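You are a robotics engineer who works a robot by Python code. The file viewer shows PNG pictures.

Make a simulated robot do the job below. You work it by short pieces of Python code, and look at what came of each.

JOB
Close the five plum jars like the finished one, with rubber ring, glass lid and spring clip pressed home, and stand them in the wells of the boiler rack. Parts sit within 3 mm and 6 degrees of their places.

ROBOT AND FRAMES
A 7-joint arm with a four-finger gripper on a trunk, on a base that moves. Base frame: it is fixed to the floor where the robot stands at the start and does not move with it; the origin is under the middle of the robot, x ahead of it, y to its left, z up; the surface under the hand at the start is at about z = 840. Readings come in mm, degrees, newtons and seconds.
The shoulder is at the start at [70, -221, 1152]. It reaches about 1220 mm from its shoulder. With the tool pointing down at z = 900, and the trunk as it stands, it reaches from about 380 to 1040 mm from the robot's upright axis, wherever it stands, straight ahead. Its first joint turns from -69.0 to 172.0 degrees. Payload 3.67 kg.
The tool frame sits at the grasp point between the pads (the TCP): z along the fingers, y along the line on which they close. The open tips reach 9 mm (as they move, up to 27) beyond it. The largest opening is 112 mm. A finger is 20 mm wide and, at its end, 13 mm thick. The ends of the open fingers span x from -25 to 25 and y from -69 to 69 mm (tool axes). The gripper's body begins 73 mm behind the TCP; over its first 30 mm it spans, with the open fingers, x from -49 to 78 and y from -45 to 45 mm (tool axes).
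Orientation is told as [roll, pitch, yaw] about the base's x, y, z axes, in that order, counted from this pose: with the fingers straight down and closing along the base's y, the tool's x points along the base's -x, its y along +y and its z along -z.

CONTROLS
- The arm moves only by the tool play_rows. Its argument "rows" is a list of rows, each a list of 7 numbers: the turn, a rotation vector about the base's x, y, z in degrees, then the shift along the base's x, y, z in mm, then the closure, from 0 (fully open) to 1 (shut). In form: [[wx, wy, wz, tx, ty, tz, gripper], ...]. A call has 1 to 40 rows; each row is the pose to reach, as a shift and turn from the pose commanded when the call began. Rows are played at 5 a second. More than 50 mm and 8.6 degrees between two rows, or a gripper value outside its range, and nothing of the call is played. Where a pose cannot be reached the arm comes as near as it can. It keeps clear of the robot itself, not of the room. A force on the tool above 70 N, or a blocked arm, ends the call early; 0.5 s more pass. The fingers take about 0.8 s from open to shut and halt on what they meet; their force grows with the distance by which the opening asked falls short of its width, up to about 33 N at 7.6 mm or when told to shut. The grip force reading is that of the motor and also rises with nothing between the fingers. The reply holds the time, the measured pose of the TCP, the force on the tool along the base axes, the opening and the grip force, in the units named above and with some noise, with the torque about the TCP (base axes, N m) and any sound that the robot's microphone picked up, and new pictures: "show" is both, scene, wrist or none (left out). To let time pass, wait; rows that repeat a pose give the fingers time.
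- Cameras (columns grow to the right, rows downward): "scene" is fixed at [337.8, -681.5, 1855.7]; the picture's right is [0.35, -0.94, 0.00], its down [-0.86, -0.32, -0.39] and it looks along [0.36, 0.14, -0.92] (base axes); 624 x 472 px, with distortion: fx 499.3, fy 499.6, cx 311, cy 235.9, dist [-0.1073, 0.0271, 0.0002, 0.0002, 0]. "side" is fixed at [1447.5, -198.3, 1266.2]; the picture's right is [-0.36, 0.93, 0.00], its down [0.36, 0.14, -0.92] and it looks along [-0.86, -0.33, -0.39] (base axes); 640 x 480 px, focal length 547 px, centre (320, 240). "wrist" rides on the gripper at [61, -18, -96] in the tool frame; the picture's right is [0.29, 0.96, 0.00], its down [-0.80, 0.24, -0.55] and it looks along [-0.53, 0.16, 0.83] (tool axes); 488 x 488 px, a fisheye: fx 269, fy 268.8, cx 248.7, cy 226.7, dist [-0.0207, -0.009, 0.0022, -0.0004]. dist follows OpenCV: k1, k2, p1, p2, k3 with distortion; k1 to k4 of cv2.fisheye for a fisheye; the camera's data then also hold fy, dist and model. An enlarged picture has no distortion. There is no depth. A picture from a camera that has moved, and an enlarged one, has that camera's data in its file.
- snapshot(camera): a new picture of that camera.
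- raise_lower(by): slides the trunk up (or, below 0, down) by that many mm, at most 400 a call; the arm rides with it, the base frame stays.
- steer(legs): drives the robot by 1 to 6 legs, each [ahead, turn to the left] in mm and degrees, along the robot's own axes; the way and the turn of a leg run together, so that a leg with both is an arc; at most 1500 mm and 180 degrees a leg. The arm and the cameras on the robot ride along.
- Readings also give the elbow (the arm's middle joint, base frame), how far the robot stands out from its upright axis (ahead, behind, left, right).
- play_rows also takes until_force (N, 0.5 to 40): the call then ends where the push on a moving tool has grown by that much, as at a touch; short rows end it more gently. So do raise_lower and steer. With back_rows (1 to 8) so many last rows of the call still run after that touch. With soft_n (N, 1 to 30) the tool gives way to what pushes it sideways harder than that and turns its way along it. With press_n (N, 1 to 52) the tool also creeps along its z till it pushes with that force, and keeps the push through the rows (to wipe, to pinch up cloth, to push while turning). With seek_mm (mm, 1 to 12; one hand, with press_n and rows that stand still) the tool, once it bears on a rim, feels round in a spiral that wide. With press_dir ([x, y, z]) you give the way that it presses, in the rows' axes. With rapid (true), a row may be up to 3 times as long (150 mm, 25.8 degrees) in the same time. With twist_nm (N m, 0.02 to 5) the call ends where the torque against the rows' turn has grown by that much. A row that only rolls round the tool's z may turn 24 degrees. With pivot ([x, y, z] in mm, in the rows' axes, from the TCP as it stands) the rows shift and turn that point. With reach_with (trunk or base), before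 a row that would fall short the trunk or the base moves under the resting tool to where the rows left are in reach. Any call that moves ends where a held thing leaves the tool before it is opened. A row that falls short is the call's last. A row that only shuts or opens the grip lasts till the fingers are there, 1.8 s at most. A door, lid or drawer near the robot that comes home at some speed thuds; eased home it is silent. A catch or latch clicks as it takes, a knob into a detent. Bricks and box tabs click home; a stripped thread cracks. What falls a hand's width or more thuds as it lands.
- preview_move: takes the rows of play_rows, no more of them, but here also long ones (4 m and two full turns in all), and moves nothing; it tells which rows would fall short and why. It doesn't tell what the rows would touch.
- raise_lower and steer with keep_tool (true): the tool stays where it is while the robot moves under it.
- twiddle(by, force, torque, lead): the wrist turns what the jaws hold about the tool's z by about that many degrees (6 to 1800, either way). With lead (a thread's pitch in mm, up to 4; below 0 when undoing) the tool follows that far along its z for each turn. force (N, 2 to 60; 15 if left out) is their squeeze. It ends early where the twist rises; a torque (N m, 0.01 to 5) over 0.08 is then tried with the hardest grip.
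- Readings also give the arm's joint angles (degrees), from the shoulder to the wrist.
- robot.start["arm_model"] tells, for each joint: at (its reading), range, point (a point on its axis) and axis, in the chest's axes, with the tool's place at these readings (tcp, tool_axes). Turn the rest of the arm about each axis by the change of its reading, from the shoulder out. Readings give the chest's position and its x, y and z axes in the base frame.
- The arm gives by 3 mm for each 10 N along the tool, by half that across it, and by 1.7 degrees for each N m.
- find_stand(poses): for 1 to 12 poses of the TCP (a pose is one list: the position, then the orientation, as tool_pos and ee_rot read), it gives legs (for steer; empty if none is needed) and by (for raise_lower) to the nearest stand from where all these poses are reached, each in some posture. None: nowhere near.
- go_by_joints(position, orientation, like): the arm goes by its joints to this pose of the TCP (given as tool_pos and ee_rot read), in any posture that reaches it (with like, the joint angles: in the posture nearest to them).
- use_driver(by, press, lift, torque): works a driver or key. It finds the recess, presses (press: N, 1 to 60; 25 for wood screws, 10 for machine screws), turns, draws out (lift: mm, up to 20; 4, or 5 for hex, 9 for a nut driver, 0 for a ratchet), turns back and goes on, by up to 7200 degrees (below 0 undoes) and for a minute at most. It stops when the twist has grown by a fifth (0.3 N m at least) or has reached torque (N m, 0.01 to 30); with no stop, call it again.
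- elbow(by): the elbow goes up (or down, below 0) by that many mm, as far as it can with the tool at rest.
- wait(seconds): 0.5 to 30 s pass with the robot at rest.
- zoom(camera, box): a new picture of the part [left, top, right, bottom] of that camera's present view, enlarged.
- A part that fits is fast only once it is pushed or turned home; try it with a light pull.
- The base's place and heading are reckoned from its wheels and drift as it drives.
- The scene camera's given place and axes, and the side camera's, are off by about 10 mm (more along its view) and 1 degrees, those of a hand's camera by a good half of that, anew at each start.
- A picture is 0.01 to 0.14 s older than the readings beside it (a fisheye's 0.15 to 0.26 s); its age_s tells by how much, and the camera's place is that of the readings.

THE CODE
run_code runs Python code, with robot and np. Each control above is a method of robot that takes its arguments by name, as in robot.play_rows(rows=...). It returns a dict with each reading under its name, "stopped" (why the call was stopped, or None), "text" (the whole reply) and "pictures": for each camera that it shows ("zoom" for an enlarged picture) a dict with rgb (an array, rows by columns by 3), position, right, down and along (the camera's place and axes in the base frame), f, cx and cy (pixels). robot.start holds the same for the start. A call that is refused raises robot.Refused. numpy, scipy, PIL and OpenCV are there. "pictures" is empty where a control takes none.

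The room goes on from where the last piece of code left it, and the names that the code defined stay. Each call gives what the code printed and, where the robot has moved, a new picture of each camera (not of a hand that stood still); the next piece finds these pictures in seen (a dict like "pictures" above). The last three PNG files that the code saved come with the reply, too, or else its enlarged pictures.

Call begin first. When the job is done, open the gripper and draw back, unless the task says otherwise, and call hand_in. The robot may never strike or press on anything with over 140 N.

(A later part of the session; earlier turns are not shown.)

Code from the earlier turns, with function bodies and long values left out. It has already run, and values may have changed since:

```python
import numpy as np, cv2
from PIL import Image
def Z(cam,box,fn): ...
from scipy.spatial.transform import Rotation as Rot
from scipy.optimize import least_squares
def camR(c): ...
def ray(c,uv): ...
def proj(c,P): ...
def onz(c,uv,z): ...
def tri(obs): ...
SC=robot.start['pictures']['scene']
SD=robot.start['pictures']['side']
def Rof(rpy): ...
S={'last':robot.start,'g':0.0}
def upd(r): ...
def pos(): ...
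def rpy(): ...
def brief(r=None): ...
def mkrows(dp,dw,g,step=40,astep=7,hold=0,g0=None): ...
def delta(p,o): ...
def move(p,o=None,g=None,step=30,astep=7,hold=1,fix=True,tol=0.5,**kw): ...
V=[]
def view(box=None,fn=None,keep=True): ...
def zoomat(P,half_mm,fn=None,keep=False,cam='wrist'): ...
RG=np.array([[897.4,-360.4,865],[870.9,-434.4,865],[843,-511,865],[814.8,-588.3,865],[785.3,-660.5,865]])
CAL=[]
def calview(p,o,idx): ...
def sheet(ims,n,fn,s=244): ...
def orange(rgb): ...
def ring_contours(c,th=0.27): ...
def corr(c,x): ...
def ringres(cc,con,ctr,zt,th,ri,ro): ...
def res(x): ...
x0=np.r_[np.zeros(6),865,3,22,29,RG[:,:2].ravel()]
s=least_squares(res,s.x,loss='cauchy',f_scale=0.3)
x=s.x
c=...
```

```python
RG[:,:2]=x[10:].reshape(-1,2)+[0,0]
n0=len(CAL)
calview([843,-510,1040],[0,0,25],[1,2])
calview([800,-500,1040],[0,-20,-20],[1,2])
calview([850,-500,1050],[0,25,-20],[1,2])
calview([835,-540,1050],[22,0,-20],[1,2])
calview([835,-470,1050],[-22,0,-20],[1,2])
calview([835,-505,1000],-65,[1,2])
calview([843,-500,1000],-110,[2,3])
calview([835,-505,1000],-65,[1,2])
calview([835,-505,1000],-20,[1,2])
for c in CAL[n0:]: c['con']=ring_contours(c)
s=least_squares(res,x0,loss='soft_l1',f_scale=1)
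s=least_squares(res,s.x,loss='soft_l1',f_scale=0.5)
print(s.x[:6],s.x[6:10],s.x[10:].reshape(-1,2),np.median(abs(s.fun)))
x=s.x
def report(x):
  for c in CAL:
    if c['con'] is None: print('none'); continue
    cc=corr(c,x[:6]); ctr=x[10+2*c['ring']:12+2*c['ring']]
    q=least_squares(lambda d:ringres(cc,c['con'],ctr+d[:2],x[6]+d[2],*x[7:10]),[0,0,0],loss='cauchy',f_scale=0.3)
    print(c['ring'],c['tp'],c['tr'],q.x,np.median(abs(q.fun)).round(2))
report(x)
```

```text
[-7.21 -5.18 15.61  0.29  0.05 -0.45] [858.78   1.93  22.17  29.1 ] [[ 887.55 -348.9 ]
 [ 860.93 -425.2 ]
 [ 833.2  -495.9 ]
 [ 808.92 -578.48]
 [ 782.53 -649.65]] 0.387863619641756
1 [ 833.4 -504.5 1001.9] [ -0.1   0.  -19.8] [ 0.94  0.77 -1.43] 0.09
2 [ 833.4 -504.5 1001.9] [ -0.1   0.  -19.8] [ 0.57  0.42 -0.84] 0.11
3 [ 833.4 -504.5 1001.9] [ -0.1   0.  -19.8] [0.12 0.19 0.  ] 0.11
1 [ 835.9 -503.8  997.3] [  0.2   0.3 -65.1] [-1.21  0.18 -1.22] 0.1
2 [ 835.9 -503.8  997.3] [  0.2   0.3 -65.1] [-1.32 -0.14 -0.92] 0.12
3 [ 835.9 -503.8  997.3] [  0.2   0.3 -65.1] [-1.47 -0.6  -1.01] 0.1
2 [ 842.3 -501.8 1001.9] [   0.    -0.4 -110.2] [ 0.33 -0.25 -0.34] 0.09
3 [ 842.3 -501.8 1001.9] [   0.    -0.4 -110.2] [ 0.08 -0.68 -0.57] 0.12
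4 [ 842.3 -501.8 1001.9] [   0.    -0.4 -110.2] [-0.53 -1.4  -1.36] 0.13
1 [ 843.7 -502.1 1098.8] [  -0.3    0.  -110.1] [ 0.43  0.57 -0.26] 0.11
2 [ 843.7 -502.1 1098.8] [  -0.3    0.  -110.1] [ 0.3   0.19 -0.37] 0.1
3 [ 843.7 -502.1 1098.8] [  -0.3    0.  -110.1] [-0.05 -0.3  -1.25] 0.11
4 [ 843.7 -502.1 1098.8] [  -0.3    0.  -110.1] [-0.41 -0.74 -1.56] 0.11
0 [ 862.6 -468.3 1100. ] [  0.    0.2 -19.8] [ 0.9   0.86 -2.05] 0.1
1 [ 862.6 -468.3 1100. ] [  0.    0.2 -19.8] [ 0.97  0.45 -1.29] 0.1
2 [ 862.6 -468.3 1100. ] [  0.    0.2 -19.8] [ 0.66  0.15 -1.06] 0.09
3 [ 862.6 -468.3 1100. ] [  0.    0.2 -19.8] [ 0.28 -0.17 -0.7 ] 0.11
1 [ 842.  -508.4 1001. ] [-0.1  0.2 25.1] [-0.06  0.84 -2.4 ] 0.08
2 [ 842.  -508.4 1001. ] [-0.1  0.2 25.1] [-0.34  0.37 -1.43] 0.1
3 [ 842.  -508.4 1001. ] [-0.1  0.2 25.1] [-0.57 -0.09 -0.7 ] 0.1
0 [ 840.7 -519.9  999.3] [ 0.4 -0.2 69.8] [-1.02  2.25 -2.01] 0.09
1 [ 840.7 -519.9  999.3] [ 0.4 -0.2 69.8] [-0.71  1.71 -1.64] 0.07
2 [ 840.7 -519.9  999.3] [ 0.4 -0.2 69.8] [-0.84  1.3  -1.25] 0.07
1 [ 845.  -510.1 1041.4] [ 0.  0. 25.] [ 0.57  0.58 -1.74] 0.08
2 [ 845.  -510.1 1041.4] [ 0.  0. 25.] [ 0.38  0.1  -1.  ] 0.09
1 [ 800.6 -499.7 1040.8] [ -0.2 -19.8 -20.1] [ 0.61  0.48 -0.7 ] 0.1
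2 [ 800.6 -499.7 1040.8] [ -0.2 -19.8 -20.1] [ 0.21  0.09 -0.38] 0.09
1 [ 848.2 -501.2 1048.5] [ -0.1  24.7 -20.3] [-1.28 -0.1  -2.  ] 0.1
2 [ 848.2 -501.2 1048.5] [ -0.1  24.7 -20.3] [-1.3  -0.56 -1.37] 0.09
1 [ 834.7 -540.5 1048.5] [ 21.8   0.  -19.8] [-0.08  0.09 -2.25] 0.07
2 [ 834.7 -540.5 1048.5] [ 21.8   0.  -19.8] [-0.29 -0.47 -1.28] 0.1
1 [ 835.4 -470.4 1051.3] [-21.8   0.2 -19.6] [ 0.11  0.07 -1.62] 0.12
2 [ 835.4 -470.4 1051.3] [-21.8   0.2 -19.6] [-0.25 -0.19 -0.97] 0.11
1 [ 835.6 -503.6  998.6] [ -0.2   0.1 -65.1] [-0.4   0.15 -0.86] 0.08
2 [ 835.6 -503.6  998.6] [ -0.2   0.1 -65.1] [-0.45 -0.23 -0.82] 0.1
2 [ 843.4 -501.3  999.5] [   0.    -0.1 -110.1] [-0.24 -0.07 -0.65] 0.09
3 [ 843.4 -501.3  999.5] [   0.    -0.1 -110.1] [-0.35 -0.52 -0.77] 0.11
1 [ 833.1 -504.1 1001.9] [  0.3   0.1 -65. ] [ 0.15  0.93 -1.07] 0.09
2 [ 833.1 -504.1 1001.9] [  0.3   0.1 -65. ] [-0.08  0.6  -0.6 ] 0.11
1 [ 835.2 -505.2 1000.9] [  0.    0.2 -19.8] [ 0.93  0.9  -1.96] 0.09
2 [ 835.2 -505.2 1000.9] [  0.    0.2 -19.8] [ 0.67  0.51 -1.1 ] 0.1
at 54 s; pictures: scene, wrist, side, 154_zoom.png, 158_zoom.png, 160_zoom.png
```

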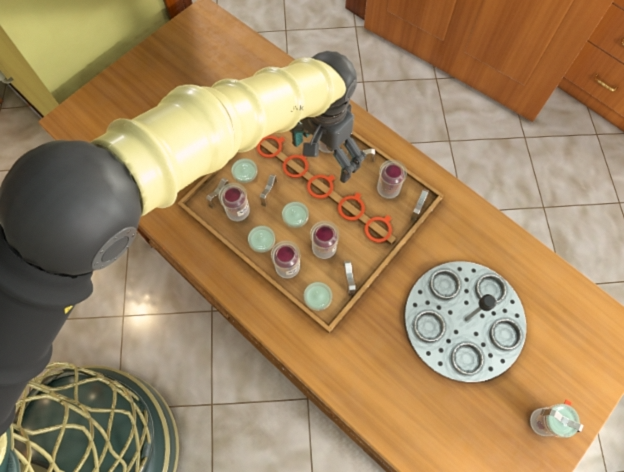

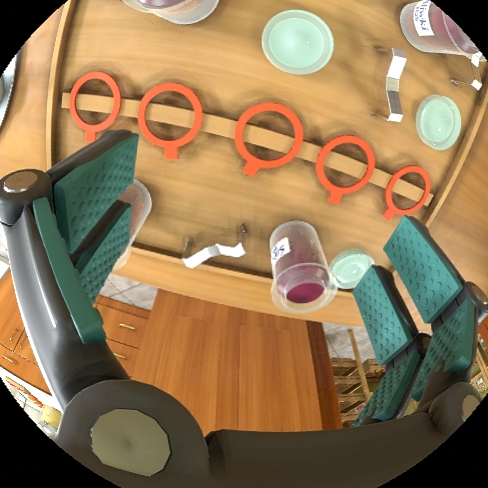

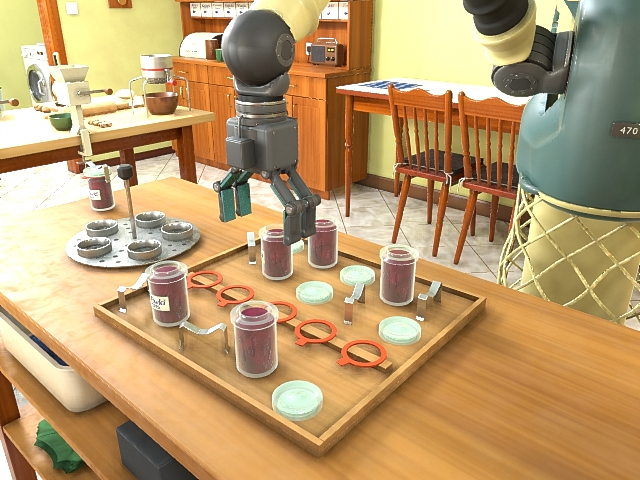

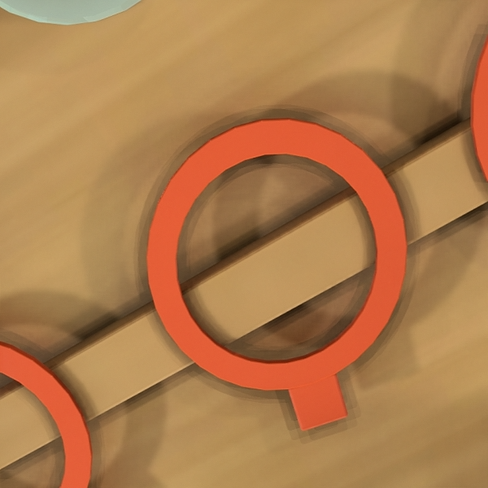

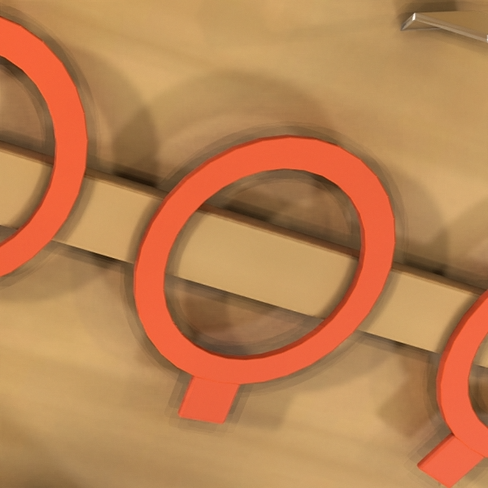

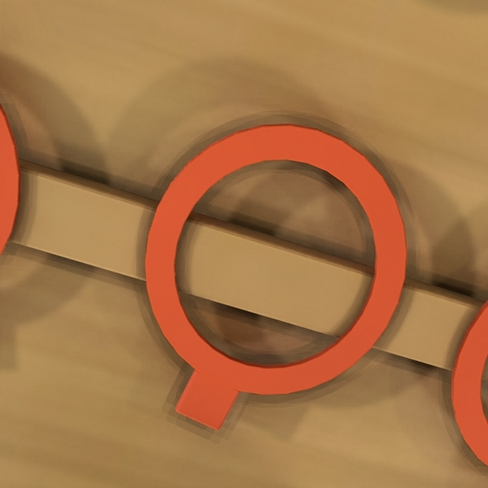

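```python
def ringfit(c,xc,zt=None,p0=None):
    con=ring_contours(c); cc=corr(c,xc)
    p0=onz(cc,[con[0].mean(0)],x[6])[0] if p0 is None else p0
    if zt is None:
        q=least_squares(lambda d:ringres(cc,con,d[:2],d[2],*x[7:10]),p0,loss='cauchy',f_scale=0.3)
        return q.x
    q=least_squares(lambda d:ringres(cc,con,d[:2],zt,*x[7:10]),p0[:2],loss='cauchy',f_scale=0.3)
    return np.r_[q.x,zt]
cum=np.zeros(3)
for d in ([0,0,0],[0,0,0],[0,0,-5],[0,0,5],[0,0,-5],[0,0,5],[5,0,0],[-5,0,0],[0,5,0],[0,-5,0],[0,0,0.1],[0,0,-0.1],[0,0,30],[0,0,-30]):
    upd(robot.play_rows(rows=[[0,0,0,*d,0]]*2)); upd(robot.wait(seconds=0.5)); cum+=d
    c=zoomat(RG[2],45)
    print(d,pos()-cum,rpy(),ringfit(c,x[:6],858),c['position']-pos())
```

```text
[0, 0, 0] [ 835.3 -505.3 1000.8] [  0.1   0.2 -19.8] [ 833.84 -495.7   858.  ] [-61.3   3.4  94.5]
[0, 0, 0] [ 835.3 -505.3 1000.8] [  0.1   0.2 -19.8] [ 833.84 -495.68  858.  ] [-61.3   3.4  94.5]
[0, 0, -5] [ 834.9 -505.1 1001.2] [  0.1   0.2 -19.8] [ 833.01 -495.28  858.  ] [-61.8   3.   94.9]
[0, 0, 5] [ 835.3 -506.2  999. ] [  0.1   0.1 -19.8] [ 832.83 -495.31  858.  ] [-62.6   4.4  97. ]
[0, 0, -5] [ 836.1 -506.1  999.6] [  0.1   0.2 -19.8] [ 831.95 -495.    858.  ] [-63.1   4.3  96.8]
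[0, 0, 5] [ 835.3 -505.6  998.8] [  0.1   0.2 -19.8] [ 833.6  -495.07  858.  ] [-61.6   3.7  98.7]
[5, 0, 0] [ 836.8 -505.   999.4] [  0.1   0.1 -19.8] [ 832.84 -495.74  858.  ] [-63.2   3.3  97.1]
[-5, 0, 0] [ 836.5 -503.4  999. ] [  0.1   0.2 -19.8] [ 832.26 -495.75  858.  ] [-64.2   2.2  97.4]
[0, 5, 0] [ 835.5 -505.4 1000.8] [  0.1   0.2 -19.8] [ 832.64 -494.71  858.  ] [-62.    4.5  97.3]
[0, -5, 0] [ 834.9 -505.3 1000.3] [  0.1   0.2 -19.8] [ 833.14 -495.38  858.  ] [-61.5   3.5  97.3]
[0, 0, 0.1] [ 836.5 -504.5  999.7] [  0.1   0.2 -19.8] [ 832.71 -495.18  858.  ] [-62.9   2.9  96.8]
[0, 0, -0.1] [ 836.5 -504.5  999.8] [  0.1   0.2 -19.8] [ 832.68 -495.17  858.  ] [-62.9   2.9  96.8]
[0, 0, 30] [ 835.9 -505.1 1000.2] [  0.1   0.2 -19.8] [ 832.27 -496.44  858.  ] [-63.1   2.   96.8]
[0, 0, -30] [ 836.9 -506.3  999.8] [  0.1   0.1 -19.8] [ 832.33 -493.66  858.  ] [-64.2   4.7  97.2]
at 71 s; pictures: scene, wrist, side, 209_zoom.png, 213_zoom.png, 217_zoom.png
```

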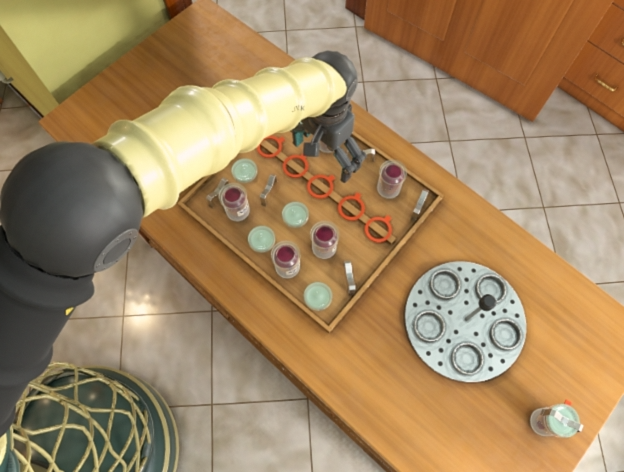

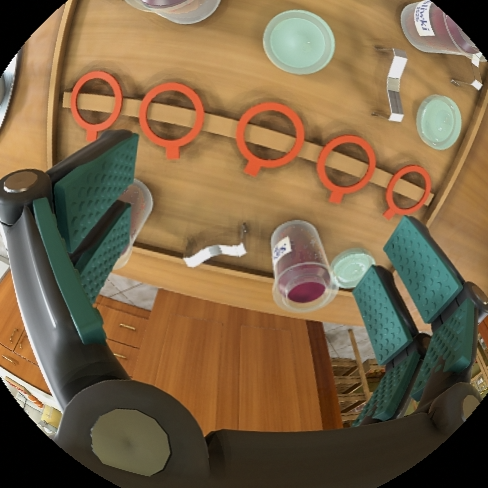

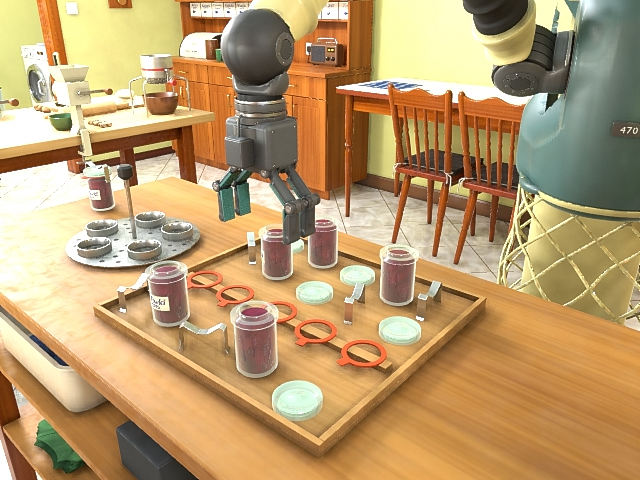

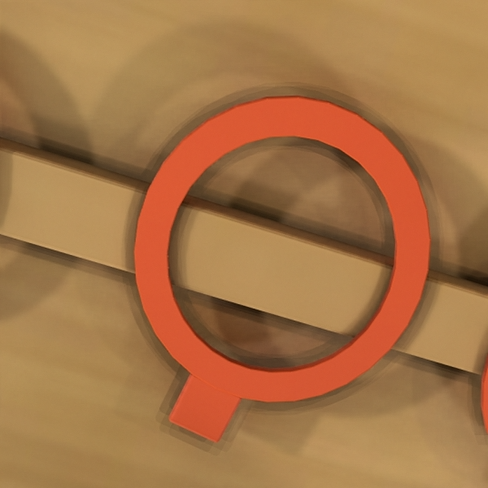

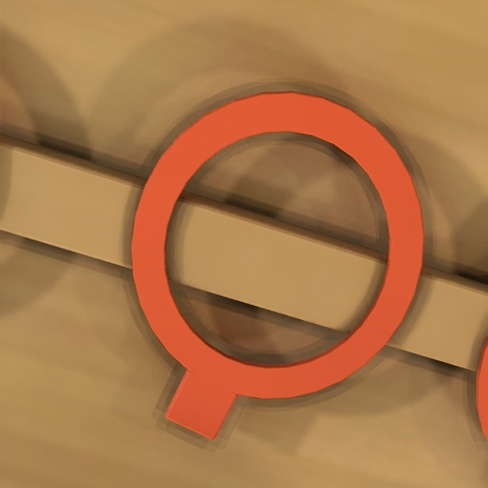

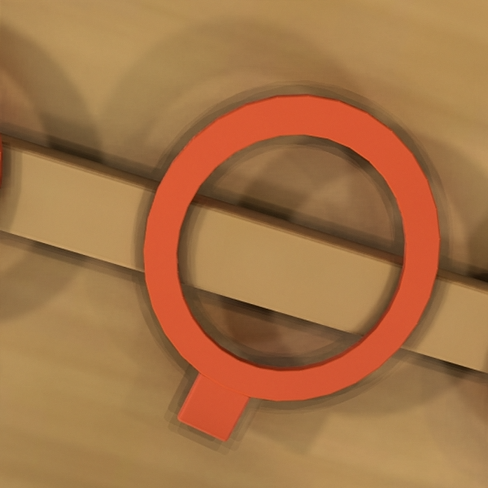

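```python
import os,glob
# nominal mount (tool frame) as mean over all views
def mount_of(c):
    Rt=Rof(c['tr']); return Rt.T@(np.array(c['position'])-c['tp']), camR(c)@Rt
ms=[mount_of(c) for c in CAL]
MP=np.mean([m[0] for m in ms],0); print(MP,np.std([m[0] for m in ms],0))
Rs=Rot.from_matrix([m[1] for m in ms]); MR=Rs.mean().as_matrix(); print(MR,(Rs*Rs.mean().inv()).as_rotvec(degrees=True).std(0))
def campose(c,p,Rt):
    c=dict(c); c['position']=p+Rt@MP; c['right'],c['down'],c['along']=MR@Rt.T; return c
cum=np.zeros(3); base=np.array([835.8,-505.3,999.9]); E=[]
for d in ([0,0,0],[0,0,-5],[0,0,5],[0,0,-5],[0,0,5],[5,0,0],[-5,0,0],[0,5,0],[0,-5,0],[0,0,0.1],[0,0,30],[0,0,-30],[0,30,0],[0,-30,0],[0,-30,0],[0,30,0]):
    upd(robot.play_rows(rows=[[0,0,0,*d,0]]*2)); upd(robot.wait(seconds=0.5)); cum+=d
    c=zoomat(RG[2],45)
    a=ringfit(campose(c,base+cum,Rof([0.1,0.2,-19.8])),x[:6]); b=ringfit(campose(c,pos(),Rof(rpy())),x[:6]); e=ringfit(c,x[:6])
    E.append(np.r_[a,b,e]); print(d,pos()-cum,a,b,e)
print(np.std(E,0))
```

```text
[ 60.39 -18.21 -96.57] [0.95 1.2  0.86]
[[ 0.29  0.96 -0.  ]
 [-0.8   0.24 -0.55]
 [-0.53  0.16  0.83]] [0.11 0.06 0.09]
[0, 0, 0] [ 837.1 -505.  1000.9] [ 832.31 -494.91  856.91] [ 833.61 -494.61  857.91] [ 833.57 -495.99  858.5 ]
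[0, 0, -5] [ 835.7 -506.1 1001.2] [ 833.21 -494.28  857.71] [ 833.11 -495.08  859.01] [ 833.87 -495.15  858.89]
[0, 0, 5] [ 836.2 -504.4 1000.8] [ 833.12 -494.79  857.93] [ 833.76 -493.98  858.85] [ 832.59 -495.67  857.73]
[0, 0, -5] [ 836.9 -505.2  999.8] [ 833.41 -495.76  857.3 ] [ 834.51 -495.66  857.2 ] [ 833.21 -496.12  858.81]
[0, 0, 5] [ 835.9 -504.3 1000.4] [ 833.09 -495.39  857.75] [ 833.19 -494.39  858.25] [ 833.54 -495.01  857.71]
[5, 0, 0] [ 835.4 -505.   999.4] [ 832.68 -495.7   857.31] [ 832.28 -495.4   856.81] [ 833.1  -495.17  857.36]
[-5, 0, 0] [ 836.  -505.   999.7] [ 832.4  -495.31  857.72] [ 832.6  -495.01  857.52] [ 833.05 -495.66  858.29]
[0, 5, 0] [ 834.2 -503.8 1000.2] [ 833.12 -494.92  858.5 ] [ 831.67 -493.75  858.8 ] [ 832.4  -494.26  858.83]
[0, -5, 0] [ 836.6 -505.3  998.9] [ 832.7  -495.22  858.2 ] [ 833.5  -495.22  857.2 ] [ 832.73 -495.69  857.79]
[0, 0, 0.1] [ 836.  -505.8  999.8] [ 832.71 -495.46  857.93] [ 832.91 -495.96  857.83] [ 832.67 -495.67  857.84]
[0, 0, 30] [ 836.3 -506.9  999.4] [ 832.63 -494.65  858.5 ] [ 833.13 -496.25  858.  ] [ 831.91 -495.97  858.84]
[0, 0, -30] [ 837.6 -506.4 1000.1] [ 831.98 -494.83  858.16] [ 833.93 -496.26  858.34] [ 833.78 -494.73  858.81]
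[0, 30, 0] [ 835.5 -506.  1001.2] [ 832.48 -493.36  858.01] [ 832.54 -495.02  859.55] [ 832.54 -495.17  858.62]
[0, -30, 0] [ 834.8 -504.8 1000.7] [ 833.25 -495.22  858.19] [ 832.65 -495.93  858.91] [ 831.77 -495.73  858.77]
[0, -30, 0] [ 833.9 -505.6  999.8] [ 833.69 -493.89  859.21] [ 832.4  -495.13  858.75] [ 832.24 -496.45  858.08]
[0, 30, 0] [ 835.6 -505.6 1000.8] [ 832.69 -494.32  857.87] [ 832.98 -495.59  858.72] [ 832.82 -496.39  858.41]
[0.44 0.64 0.53 0.68 0.73 0.75 0.61 0.58 0.49]
at 91 s; pictures: scene, wrist, side, 274_zoom.png, 278_zoom.png, 282_zoom.png
```

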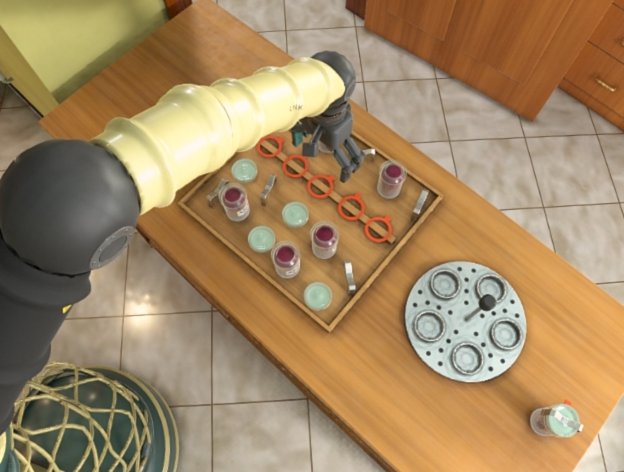

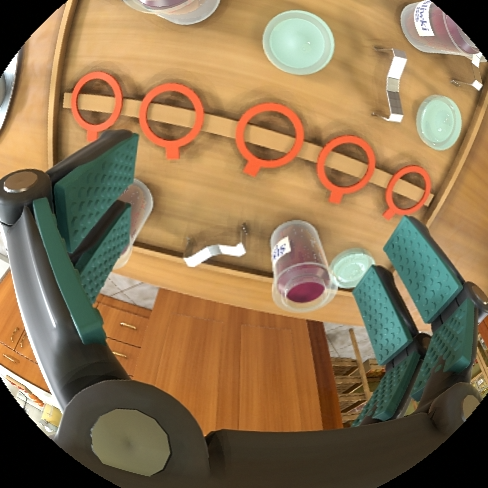

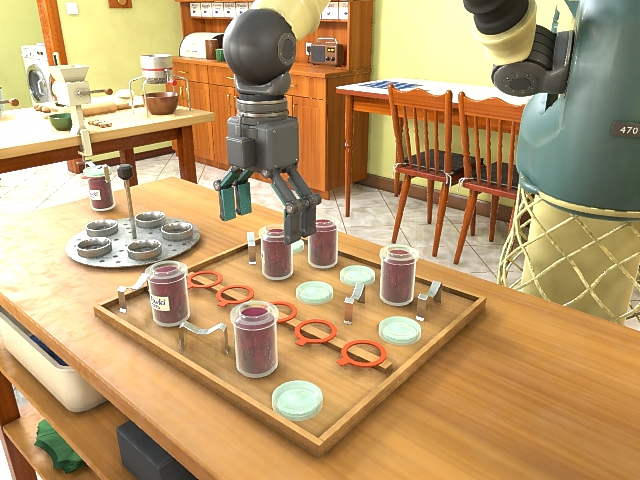

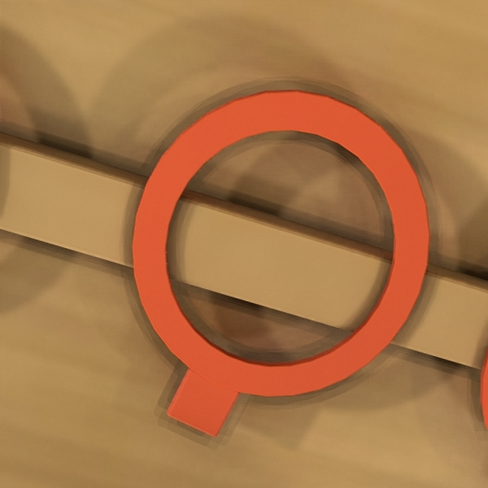

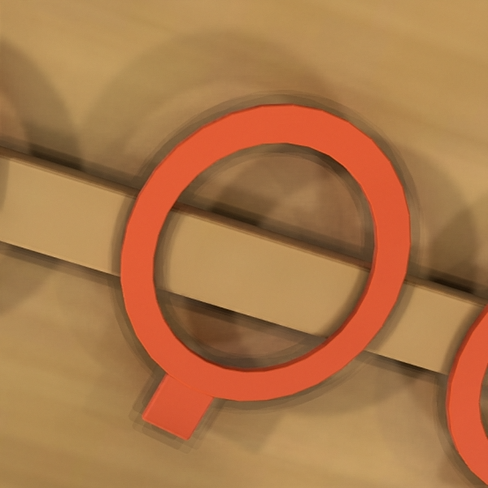

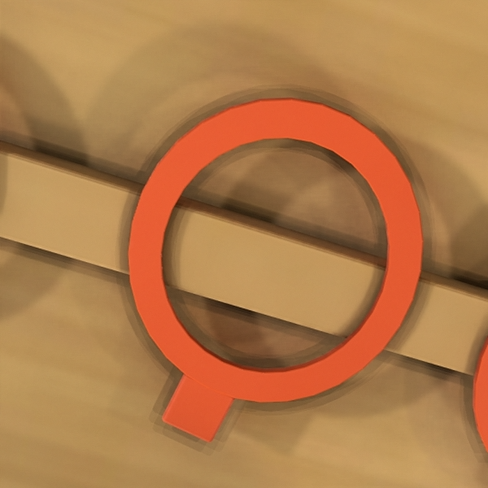

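```python
def fuse(c):
    a=campose(c,c['tp'],Rof(c['tr']))
    a['position']=0.5*(a['position']+np.array(c['position']))
    Rm=Rot.from_matrix([camR(a),camR(c)]).mean().as_matrix()
    a['right'],a['down'],a['along']=Rm
    return a
keys=[]; 
for c in CAL:
    k=tuple(c['tp'])
    if k not in keys: keys.append(k)
    c['k']=keys.index(k); c['fz']=fuse(c); c['con2']=[p[::3] for p in c['con']]
nk=len(keys)
def res2(y,usef=True):
    out=[]
    for c in CAL:
        e=y[26+6*c['k']:32+6*c['k']]
        cc=corr(corr(c['fz'],e),y[:6]); cc['f']=c['f']*(1+y[9]/100)
        i=c['ring']
        r_=ringres(cc,c['con2'],y[10+3*i:12+3*i],y[12+3*i],y[6],y[7],y[8])/0.4
        out.append(np.sign(r_)*np.sqrt(np.log1p(r_**2)))
    e=y[26:].reshape(-1,6)
    out.append((e/np.array([.55,.55,.55,.08,.08,.08])).ravel())
    out.append([y[9]/(1 if usef else 0.001),y[25]])
    return np.concatenate(out)
y0=np.r_[x[:6],2,22.2,29.1,0,np.c_[x[10:].reshape(-1,2),np.full(5,858)].ravel(),0,np.zeros(6*nk)]
for uf in (True,False):
    s2=least_squares(res2,y0,args=(uf,),max_nfev=25,x_scale='jac')
    y=s2.x; cov=np.linalg.inv(s2.jac.T@s2.jac)
    print(y[:6],np.sqrt(np.diag(cov))[:6],y[6:10],y[10:25].reshape(-1,3),s2.cost,y[26:].reshape(-1,6).std(0))
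```

```text
[-8.06 -6.65 15.64  0.04  0.29 -0.45] [0.46 0.59 1.01 0.06 0.16 0.24] [ 2.12 22.12 28.8  -0.07] [[ 885.8  -348.81  859.42]
 [ 859.82 -424.9   859.49]
 [ 832.29 -495.43  859.66]
 [ 808.14 -577.76  859.7 ]
 [ 781.67 -648.85  859.48]] 910.8978526535534 [0.23 0.44 0.3  0.04 0.03 0.03]
[-8.07 -6.7  15.54  0.03  0.28 -0.45] [0.46 0.58 0.98 0.06 0.16 0.23] [ 2.12 22.11 28.79 -0.  ] [[ 885.8  -348.87  859.44]
 [ 859.82 -424.93  859.52]
 [ 832.29 -495.43  859.69]
 [ 808.14 -577.73  859.72]
 [ 781.67 -648.82  859.45]] 910.9641981141616 [0.23 0.44 0.3  0.04 0.03 0.03]
at 91 s; pictures: none, as the robot has not moved
```

```python
XC=y[:6].copy(); RG=y[10:25].reshape(-1,3).copy(); RTH,RIN,ROUT=y[6:9]
S['cp']=base.copy(); S['cR']=Rof([0.05,0.15,-19.85]); LOG=[]
def cpos(): return S['cp'].copy()
def play(rows,**kw):
    rows=[[float(v) for v in r] for r in rows]
    r=upd(robot.play_rows(rows=rows,**kw)); S['g']=rows[-1][6]
    special=any(k in kw for k in ('press_n','soft_n','seek_mm','pivot'))
    if r['stopped'] or special:
        S['cp']=pos(); S['cR']=Rof(rpy()); S['n']=1
    else:
        S['cp']=S['cp']+np.array(rows[-1][3:6]); S['cR']=Rot.from_rotvec(rows[-1][:3],degrees=True).as_matrix()@S['cR']
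        e=pos()-S['cp']; w=Rot.from_matrix(Rof(rpy())@S['cR'].T).as_rotvec(degrees=True)
        LOG.append(np.r_[e,w])
        if np.linalg.norm(r['contact_force'])<4 and np.linalg.norm(rows[-1][:6])>0.5:
            S['n']=S.get('n',3)+1; k=max(0.2,1/S['n'])
            if np.linalg.norm(e)>4: print('pose off by',e); k=1 if np.linalg.norm(e)>6 else 0.5
            S['cp']+=k*e; S['cR']=Rot.from_rotvec(k*w,degrees=True).as_matrix()@S['cR']
    return r
def move(p,o=None,g=None,step=30,astep=7,hold=1,**kw):
    if o is None: o=S['o']
    if np.isscalar(o): o=[0,0,o]
    if g is None: g=S['g']
    S['o']=o
    dp=np.array(p,float)-S['cp']; dw=Rot.from_matrix(Rof(o)@S['cR'].T).as_rotvec(degrees=True)
    rows=mkrows(dp,dw,g,step,astep,hold); assert len(rows)<=40,len(rows)
    r=play(rows,**kw)
    if r['stopped']: print('STOPPED:',r['stopped'])
    return r
def shift(d,g=None,step=30,hold=1,**kw):
    r=play(mkrows(np.array(d,float),np.zeros(3),S['g'] if g is None else g,step,hold=hold),**kw)
    if r['stopped']: print('STOPPED:',r['stopped'])
    return r
def grip(g,n=2): return play([[0,0,0,0,0,0,g]]*n)
def best(c):
    """best world camera for a wrist picture"""
    a=campose(c,c['tp'],Rof(c['tr'])); b=campose(c,c['cp'],c['cR'])
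    o=dict(c); o['position']=0.33*a['position']+0.33*np.array(c['position'])+0.34*b['position']
    o['right'],o['down'],o['along']=Rot.from_matrix([camR(a),camR(c),camR(b)]).mean(weights=[1,1,0.5]).as_matrix()
    return corr(o,XC)
def toolcam(c): return corr(campose(c,np.zeros(3),np.eye(3)),XC)
def tag(c):
    c=dict(c); c['tp']=pos(); c['tr']=rpy(); c['cp']=cpos(); c['cR']=S['cR'].copy(); c['open']=S['last']['opening']; return c
def snap(): return best(tag(robot.snapshot(camera='wrist')['pictures']['wrist']))
W0=dict(robot.start['pictures']['wrist'])
def zoomat(P,half_mm,fn=None,cam='wrist'):
    c0=corr(campose(W0,S['cp'],S['cR']),XC) if cam=='wrist' else CAMS[cam]
    P=np.array(P,float); uv=proj(c0,P)[0]; h=half_mm/np.linalg.norm(P-c0['position'])*c0['f']
    H,W=c0['rgb'].shape[:2]
    box=[max(0,uv[0]-h),max(0,uv[1]-h),min(W,uv[0]+h),min(H,uv[1]+h)]
    c=dict(robot.zoom(camera=cam,box=[int(round(b)) for b in box])['pictures']['zoom'])
    if cam=='wrist': c=best(tag(c))
    else:
        for k in ('position','right','down','along'): c[k]=c0[k]
    if fn: Image.fromarray(c['rgb']).save(fn)
    return c
CAMS={'scene':SC,'side':SD}
def circ(ctr,r,n=90):
    a=np.linspace(0,2*np.pi,n,endpoint=False); return np.array(ctr,float)+np.c_[r*np.cos(a),r*np.sin(a),0*a]
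def draw(c,curves,sc=2,col=(0,255,255),dots=True):
    im=cv2.resize(c['rgb'],None,fx=sc,fy=sc,interpolation=cv2.INTER_CUBIC)
    for P in curves:
        for u in (proj(c,P)+0.5)*sc-0.5:
            if np.all(np.abs(u)<1e4): cv2.circle(im,(int(round(u[0])),int(round(u[1]))),1 if dots else 3,col,-1)
    return im
def save(im,fn): Image.fromarray(im).save(fn)
c=snap(); tc=toolcam(c); print(tc['position'])
pts=[np.array([[sx*xx,sy*56,9] for sx in(-1,1) for xx in (5,25) for sy in(-1,1)],float)]
im=draw(tc,pts,dots=False,col=(255,0,0))
for u in (proj(campose(c,np.zeros(3),np.eye(3)),pts[0])+.5)*2-.5: cv2.circle(im,(int(u[0]),int(u[1])),3,(0,0,255),-1)
save(im,'a.png')
JR=np.array([[945,-470,930],[882,-640,930],[715,-349,930],[703,-555,930],[634,-499,930]],float)
move([703+40,-555-12,1000],-20); robot.wait(seconds=0.5)
c=zoomat(JR[3]-[0,0,10],50); save(draw(c,[]),'b.png')
move([703-30,-555+10,985],-20); robot.wait(seconds=0.5)
c=zoomat(JR[3]-[0,0,20],55); save(draw(c,[]),'c.png')
```

```text
[ 55.15 -25.06 -79.92]
at 96 s; pictures: scene, wrist, side, a.png, b.png, c.png
```

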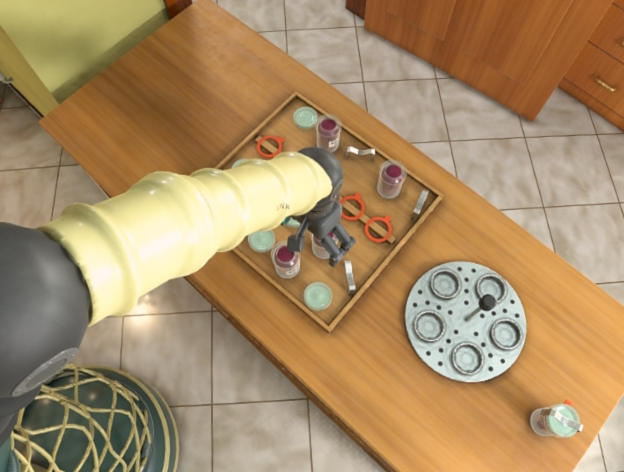

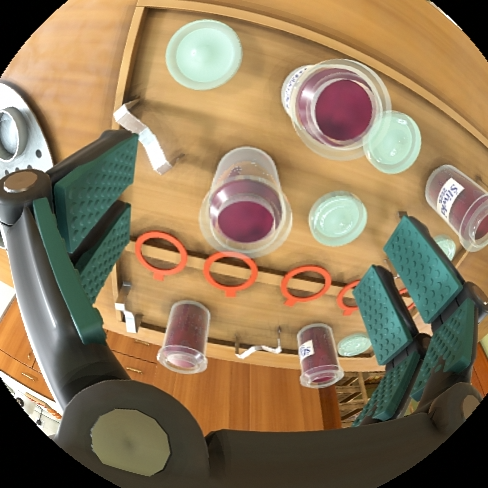

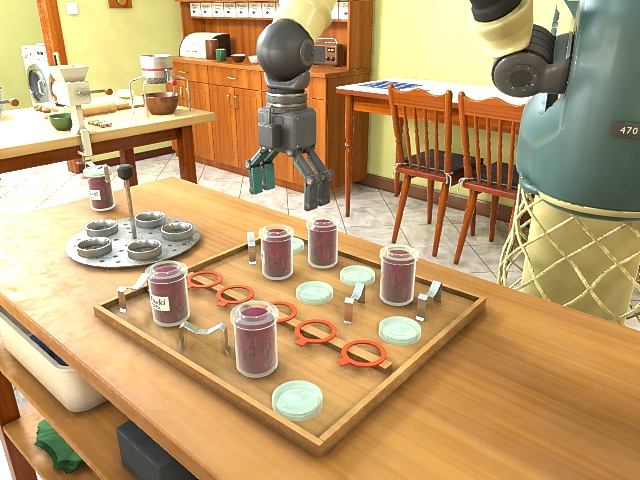

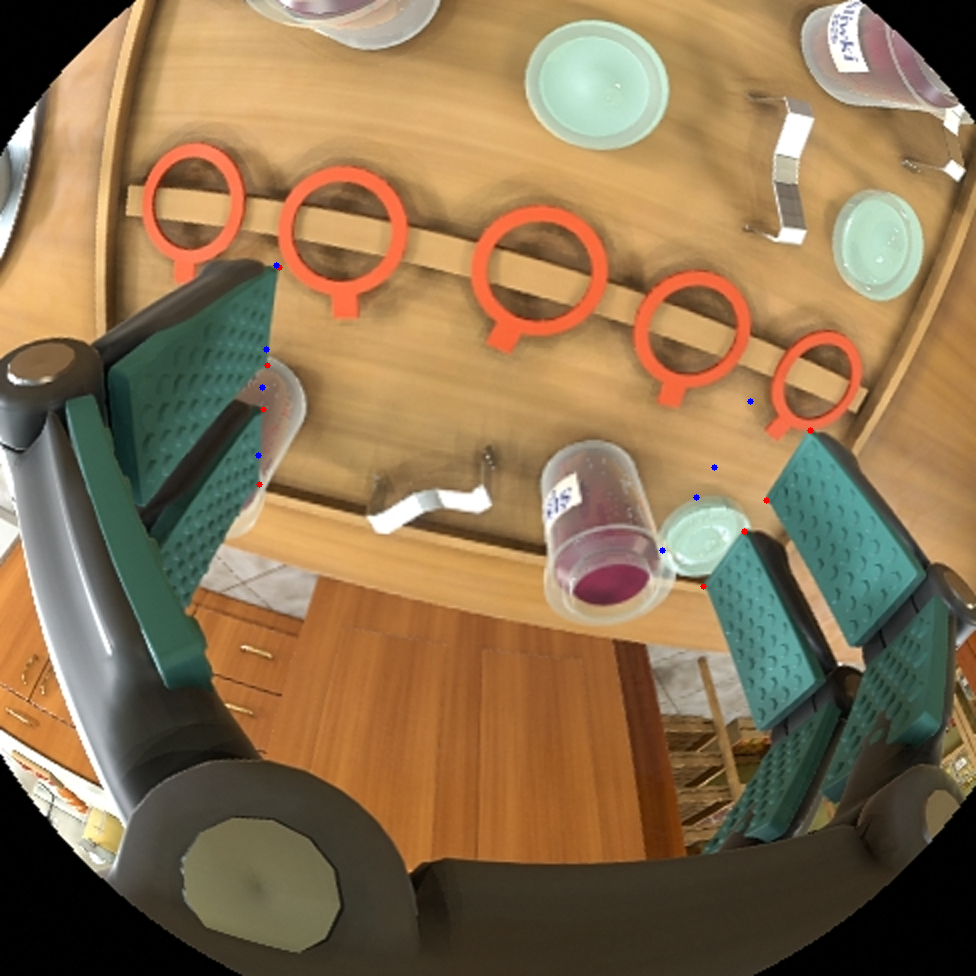

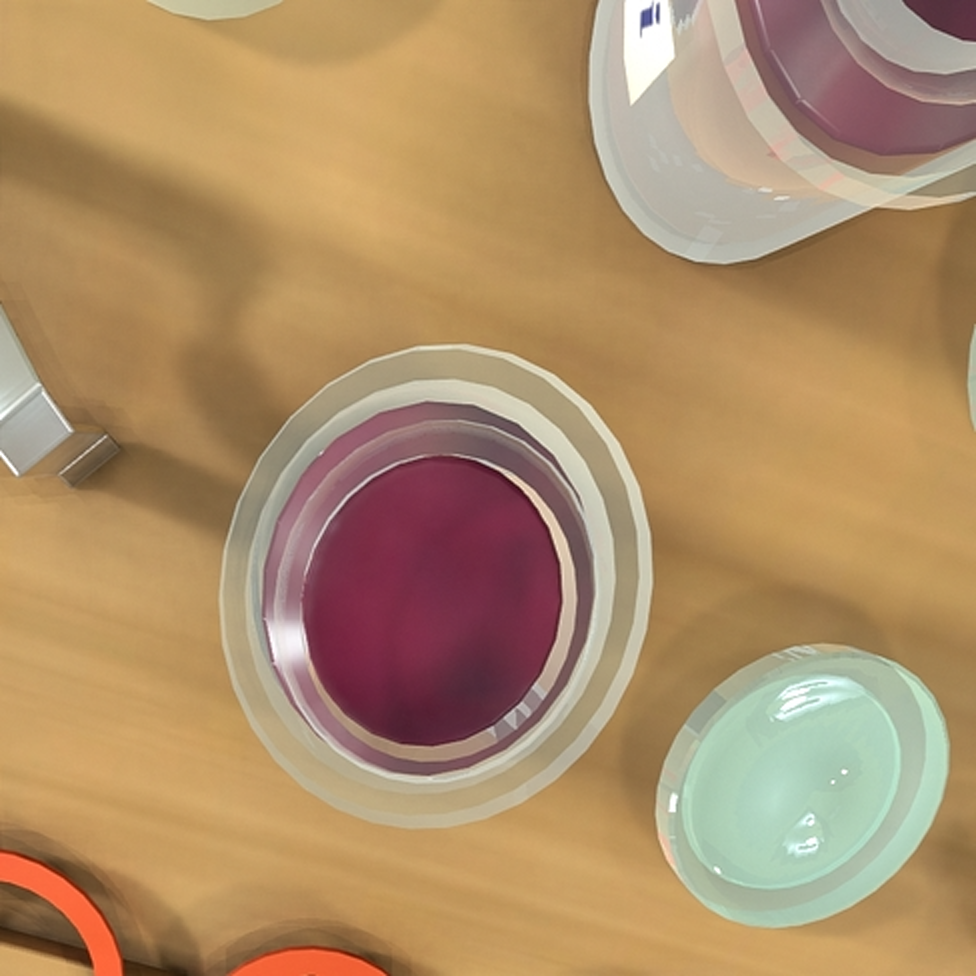

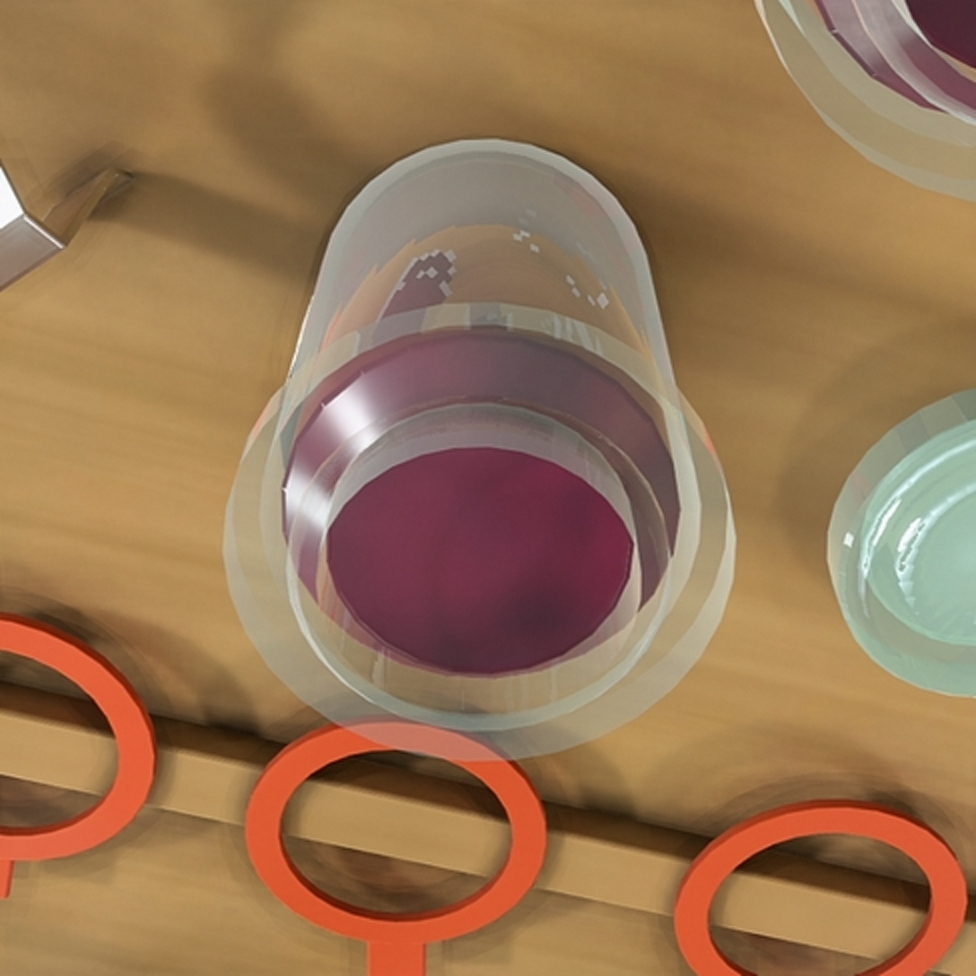

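```python
JV=[]
def look(P,half,fn=None):
    upd(robot.wait(seconds=0.5)); return zoomat(P,half,fn)
JV.append(look(JR[3],40))
move([703+45,-555-45,1000],-20); JV.append(look(JR[3],42))
move([703-85,-555+30,975],-20); JV.append(look(JR[3]-[0,0,30],60))
def fitcirc(obs,p0):
    def rs(p): return np.concatenate([np.linalg.norm(onz(c,uv,p[2])[:,:2]-p[:2],axis=1)-p[3] for c,uv in obs])
    q=least_squares(rs,p0); return q.x,np.abs(q.fun).max()
for i,c in enumerate(JV): save(draw(c,[]),'abc'[i]+'.png')
```

```text
at 100 s; pictures: scene, wrist, side, a.png, b.png, c.png
```

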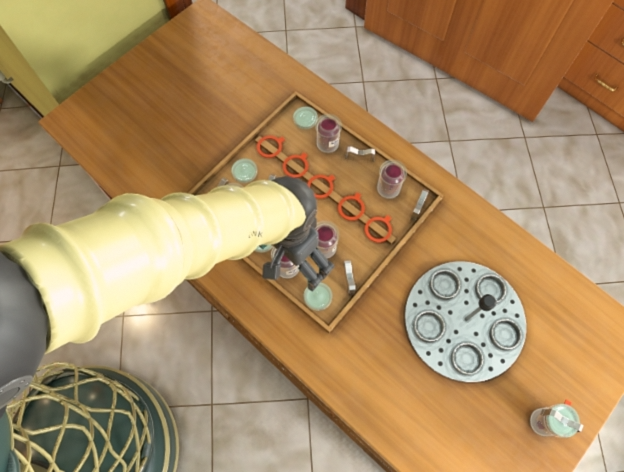

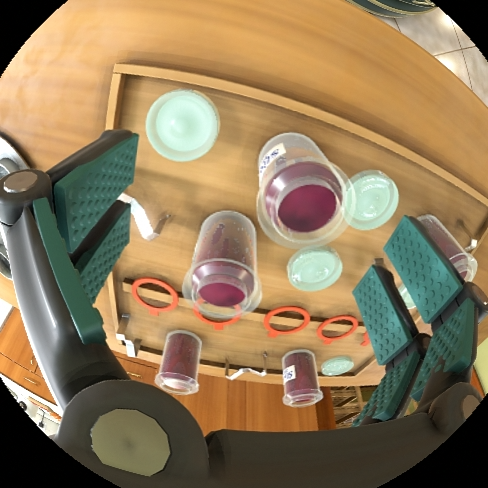

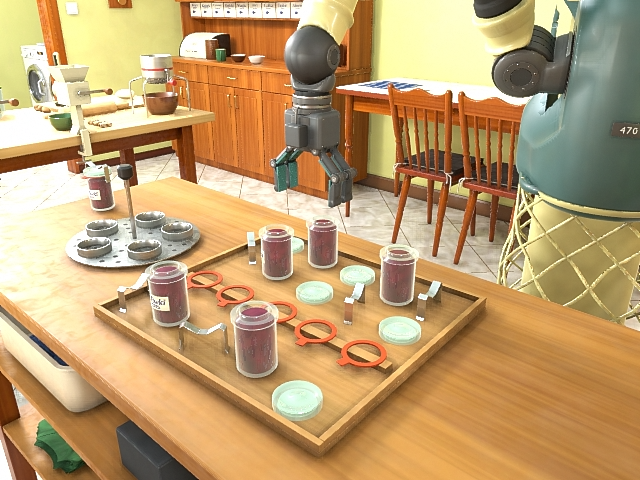

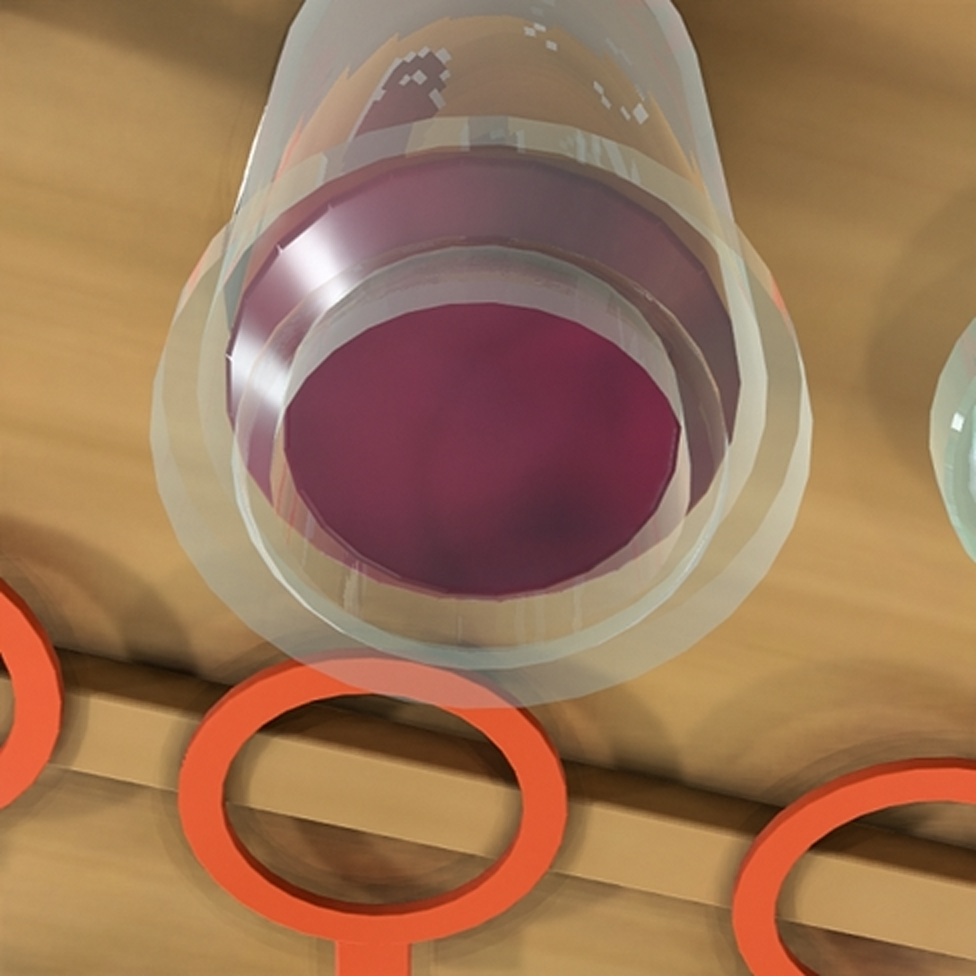

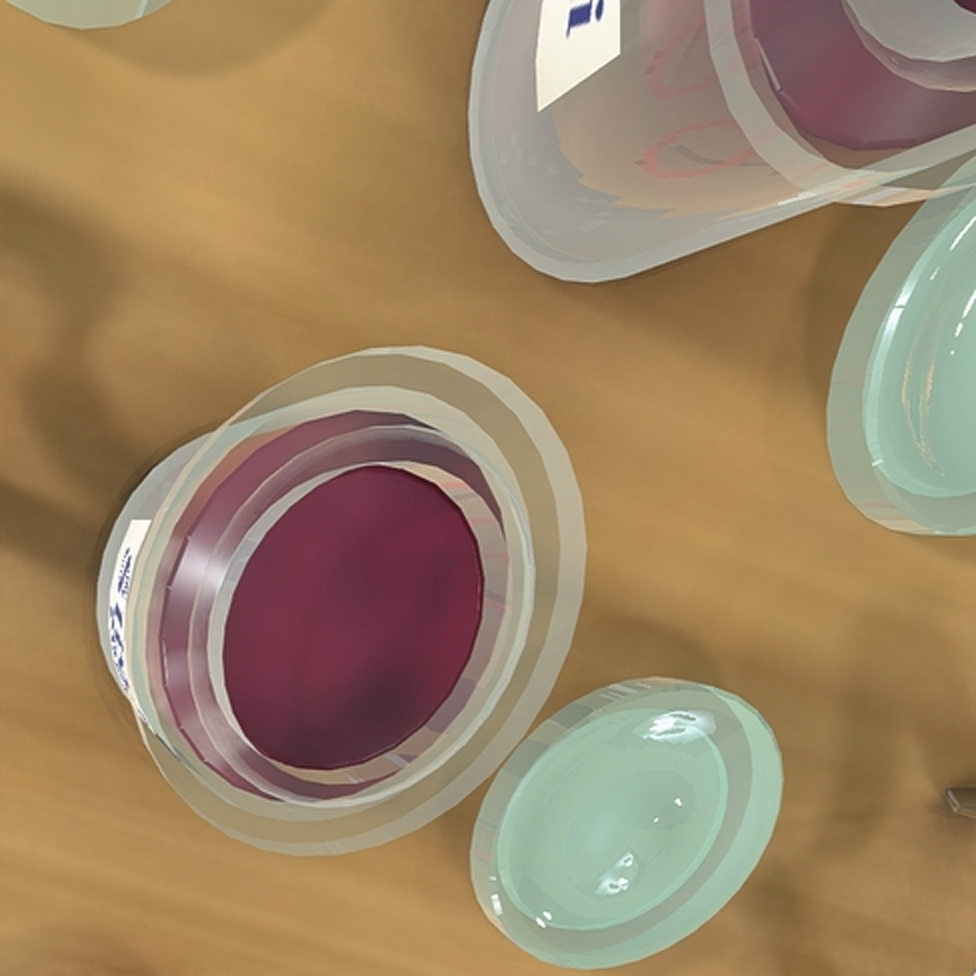

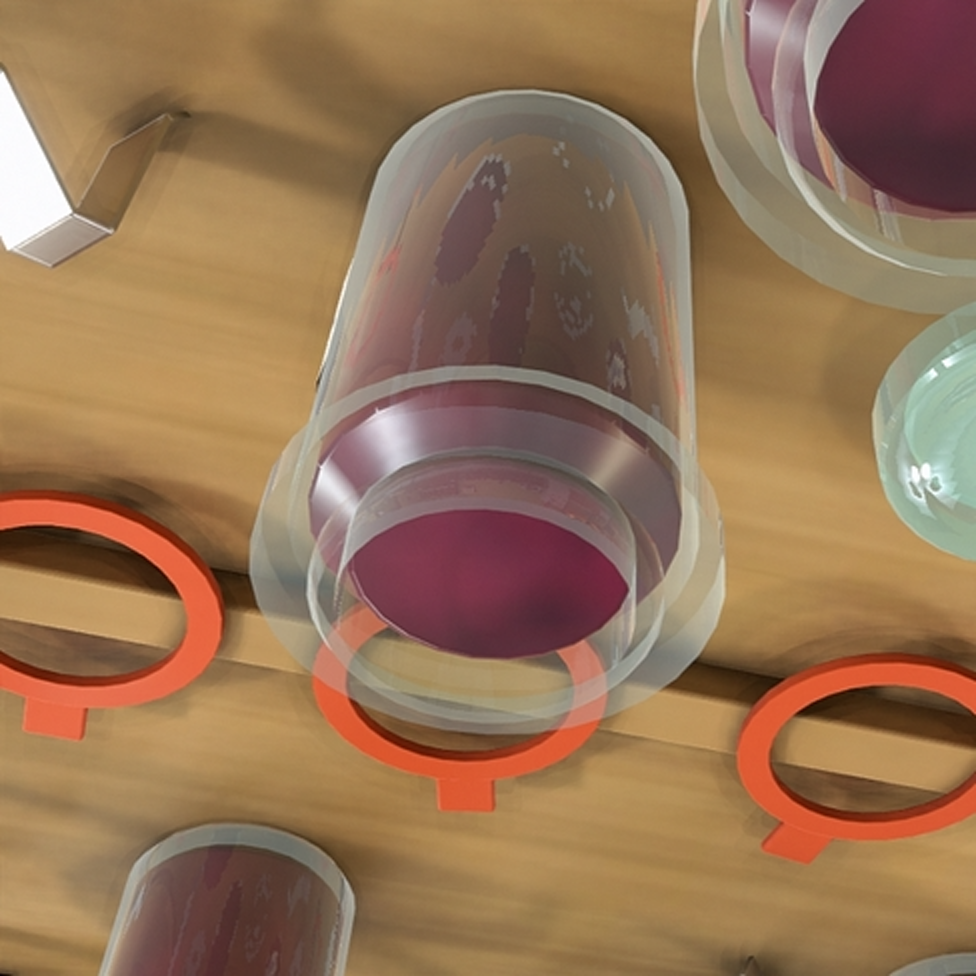

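```python
h=lambda L:(np.array(L,float)+0.5)/2-0.5
a,b,c=JV
print('flange',fitcirc([(a,h([(150,430),(168,505),(213,585),(283,652),(485,709),(595,690),(690,640),(765,565),(803,480),(812,420)])),(b,h([(418,346),(490,368),(546,414),(578,475),(587,543),(573,640),(520,740),(440,812),(345,852),(300,855)])),(c,h([(250,565),(260,610),(290,660),(510,733),(660,695),(710,645),(725,590)]))],[703,-555,925,29]))
print('neck',fitcirc([(a,h([(232,450),(250,530),(330,625),(480,668),(620,635),(705,550),(730,460)])),(b,h([(535,570),(515,490),(440,430),(520,650),(450,750),(330,802)])),(c,h([(306,590),(330,650),(500,717),(620,680),(663,610)]))],[703,-555,925,20]))
print('plum',fitcirc([(a,h([(480,303),(350,335),(284,420),(350,548),(490,598),(620,545),(680,430),(620,340)])),(b,h([(375,465),(270,525),(223,640),(260,745),(320,768),(420,725),(482,600),(450,500)])),(c,h([(490,508),(400,525),(350,565),(400,635),(500,658),(590,635),(628,590),(570,530)]))],[703,-555,925,20]))
print('base',fitcirc([(b,h([(97,600),(110,520),(150,470)])),(c,h([(520,89),(450,103),(385,160),(600,108),(670,160)]))],[703,-555,845,25]))
z1=Z('side',[215,290,305,385],'a.png')
```

```text
flange (array([ 702.27, -555.57,  925.98,   28.89]), np.float64(0.6677163906610524))
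neck (array([ 702.09, -555.65,  929.05,   21.39]), np.float64(0.4539993850412678))
plum (array([ 702.16, -555.71,  926.2 ,   15.95]), np.float64(2.810722536780938))
base (array([ 701.91, -555.66,  851.45,   25.81]), np.float64(0.5979776966907728))
at 100 s; pictures: a.png
```

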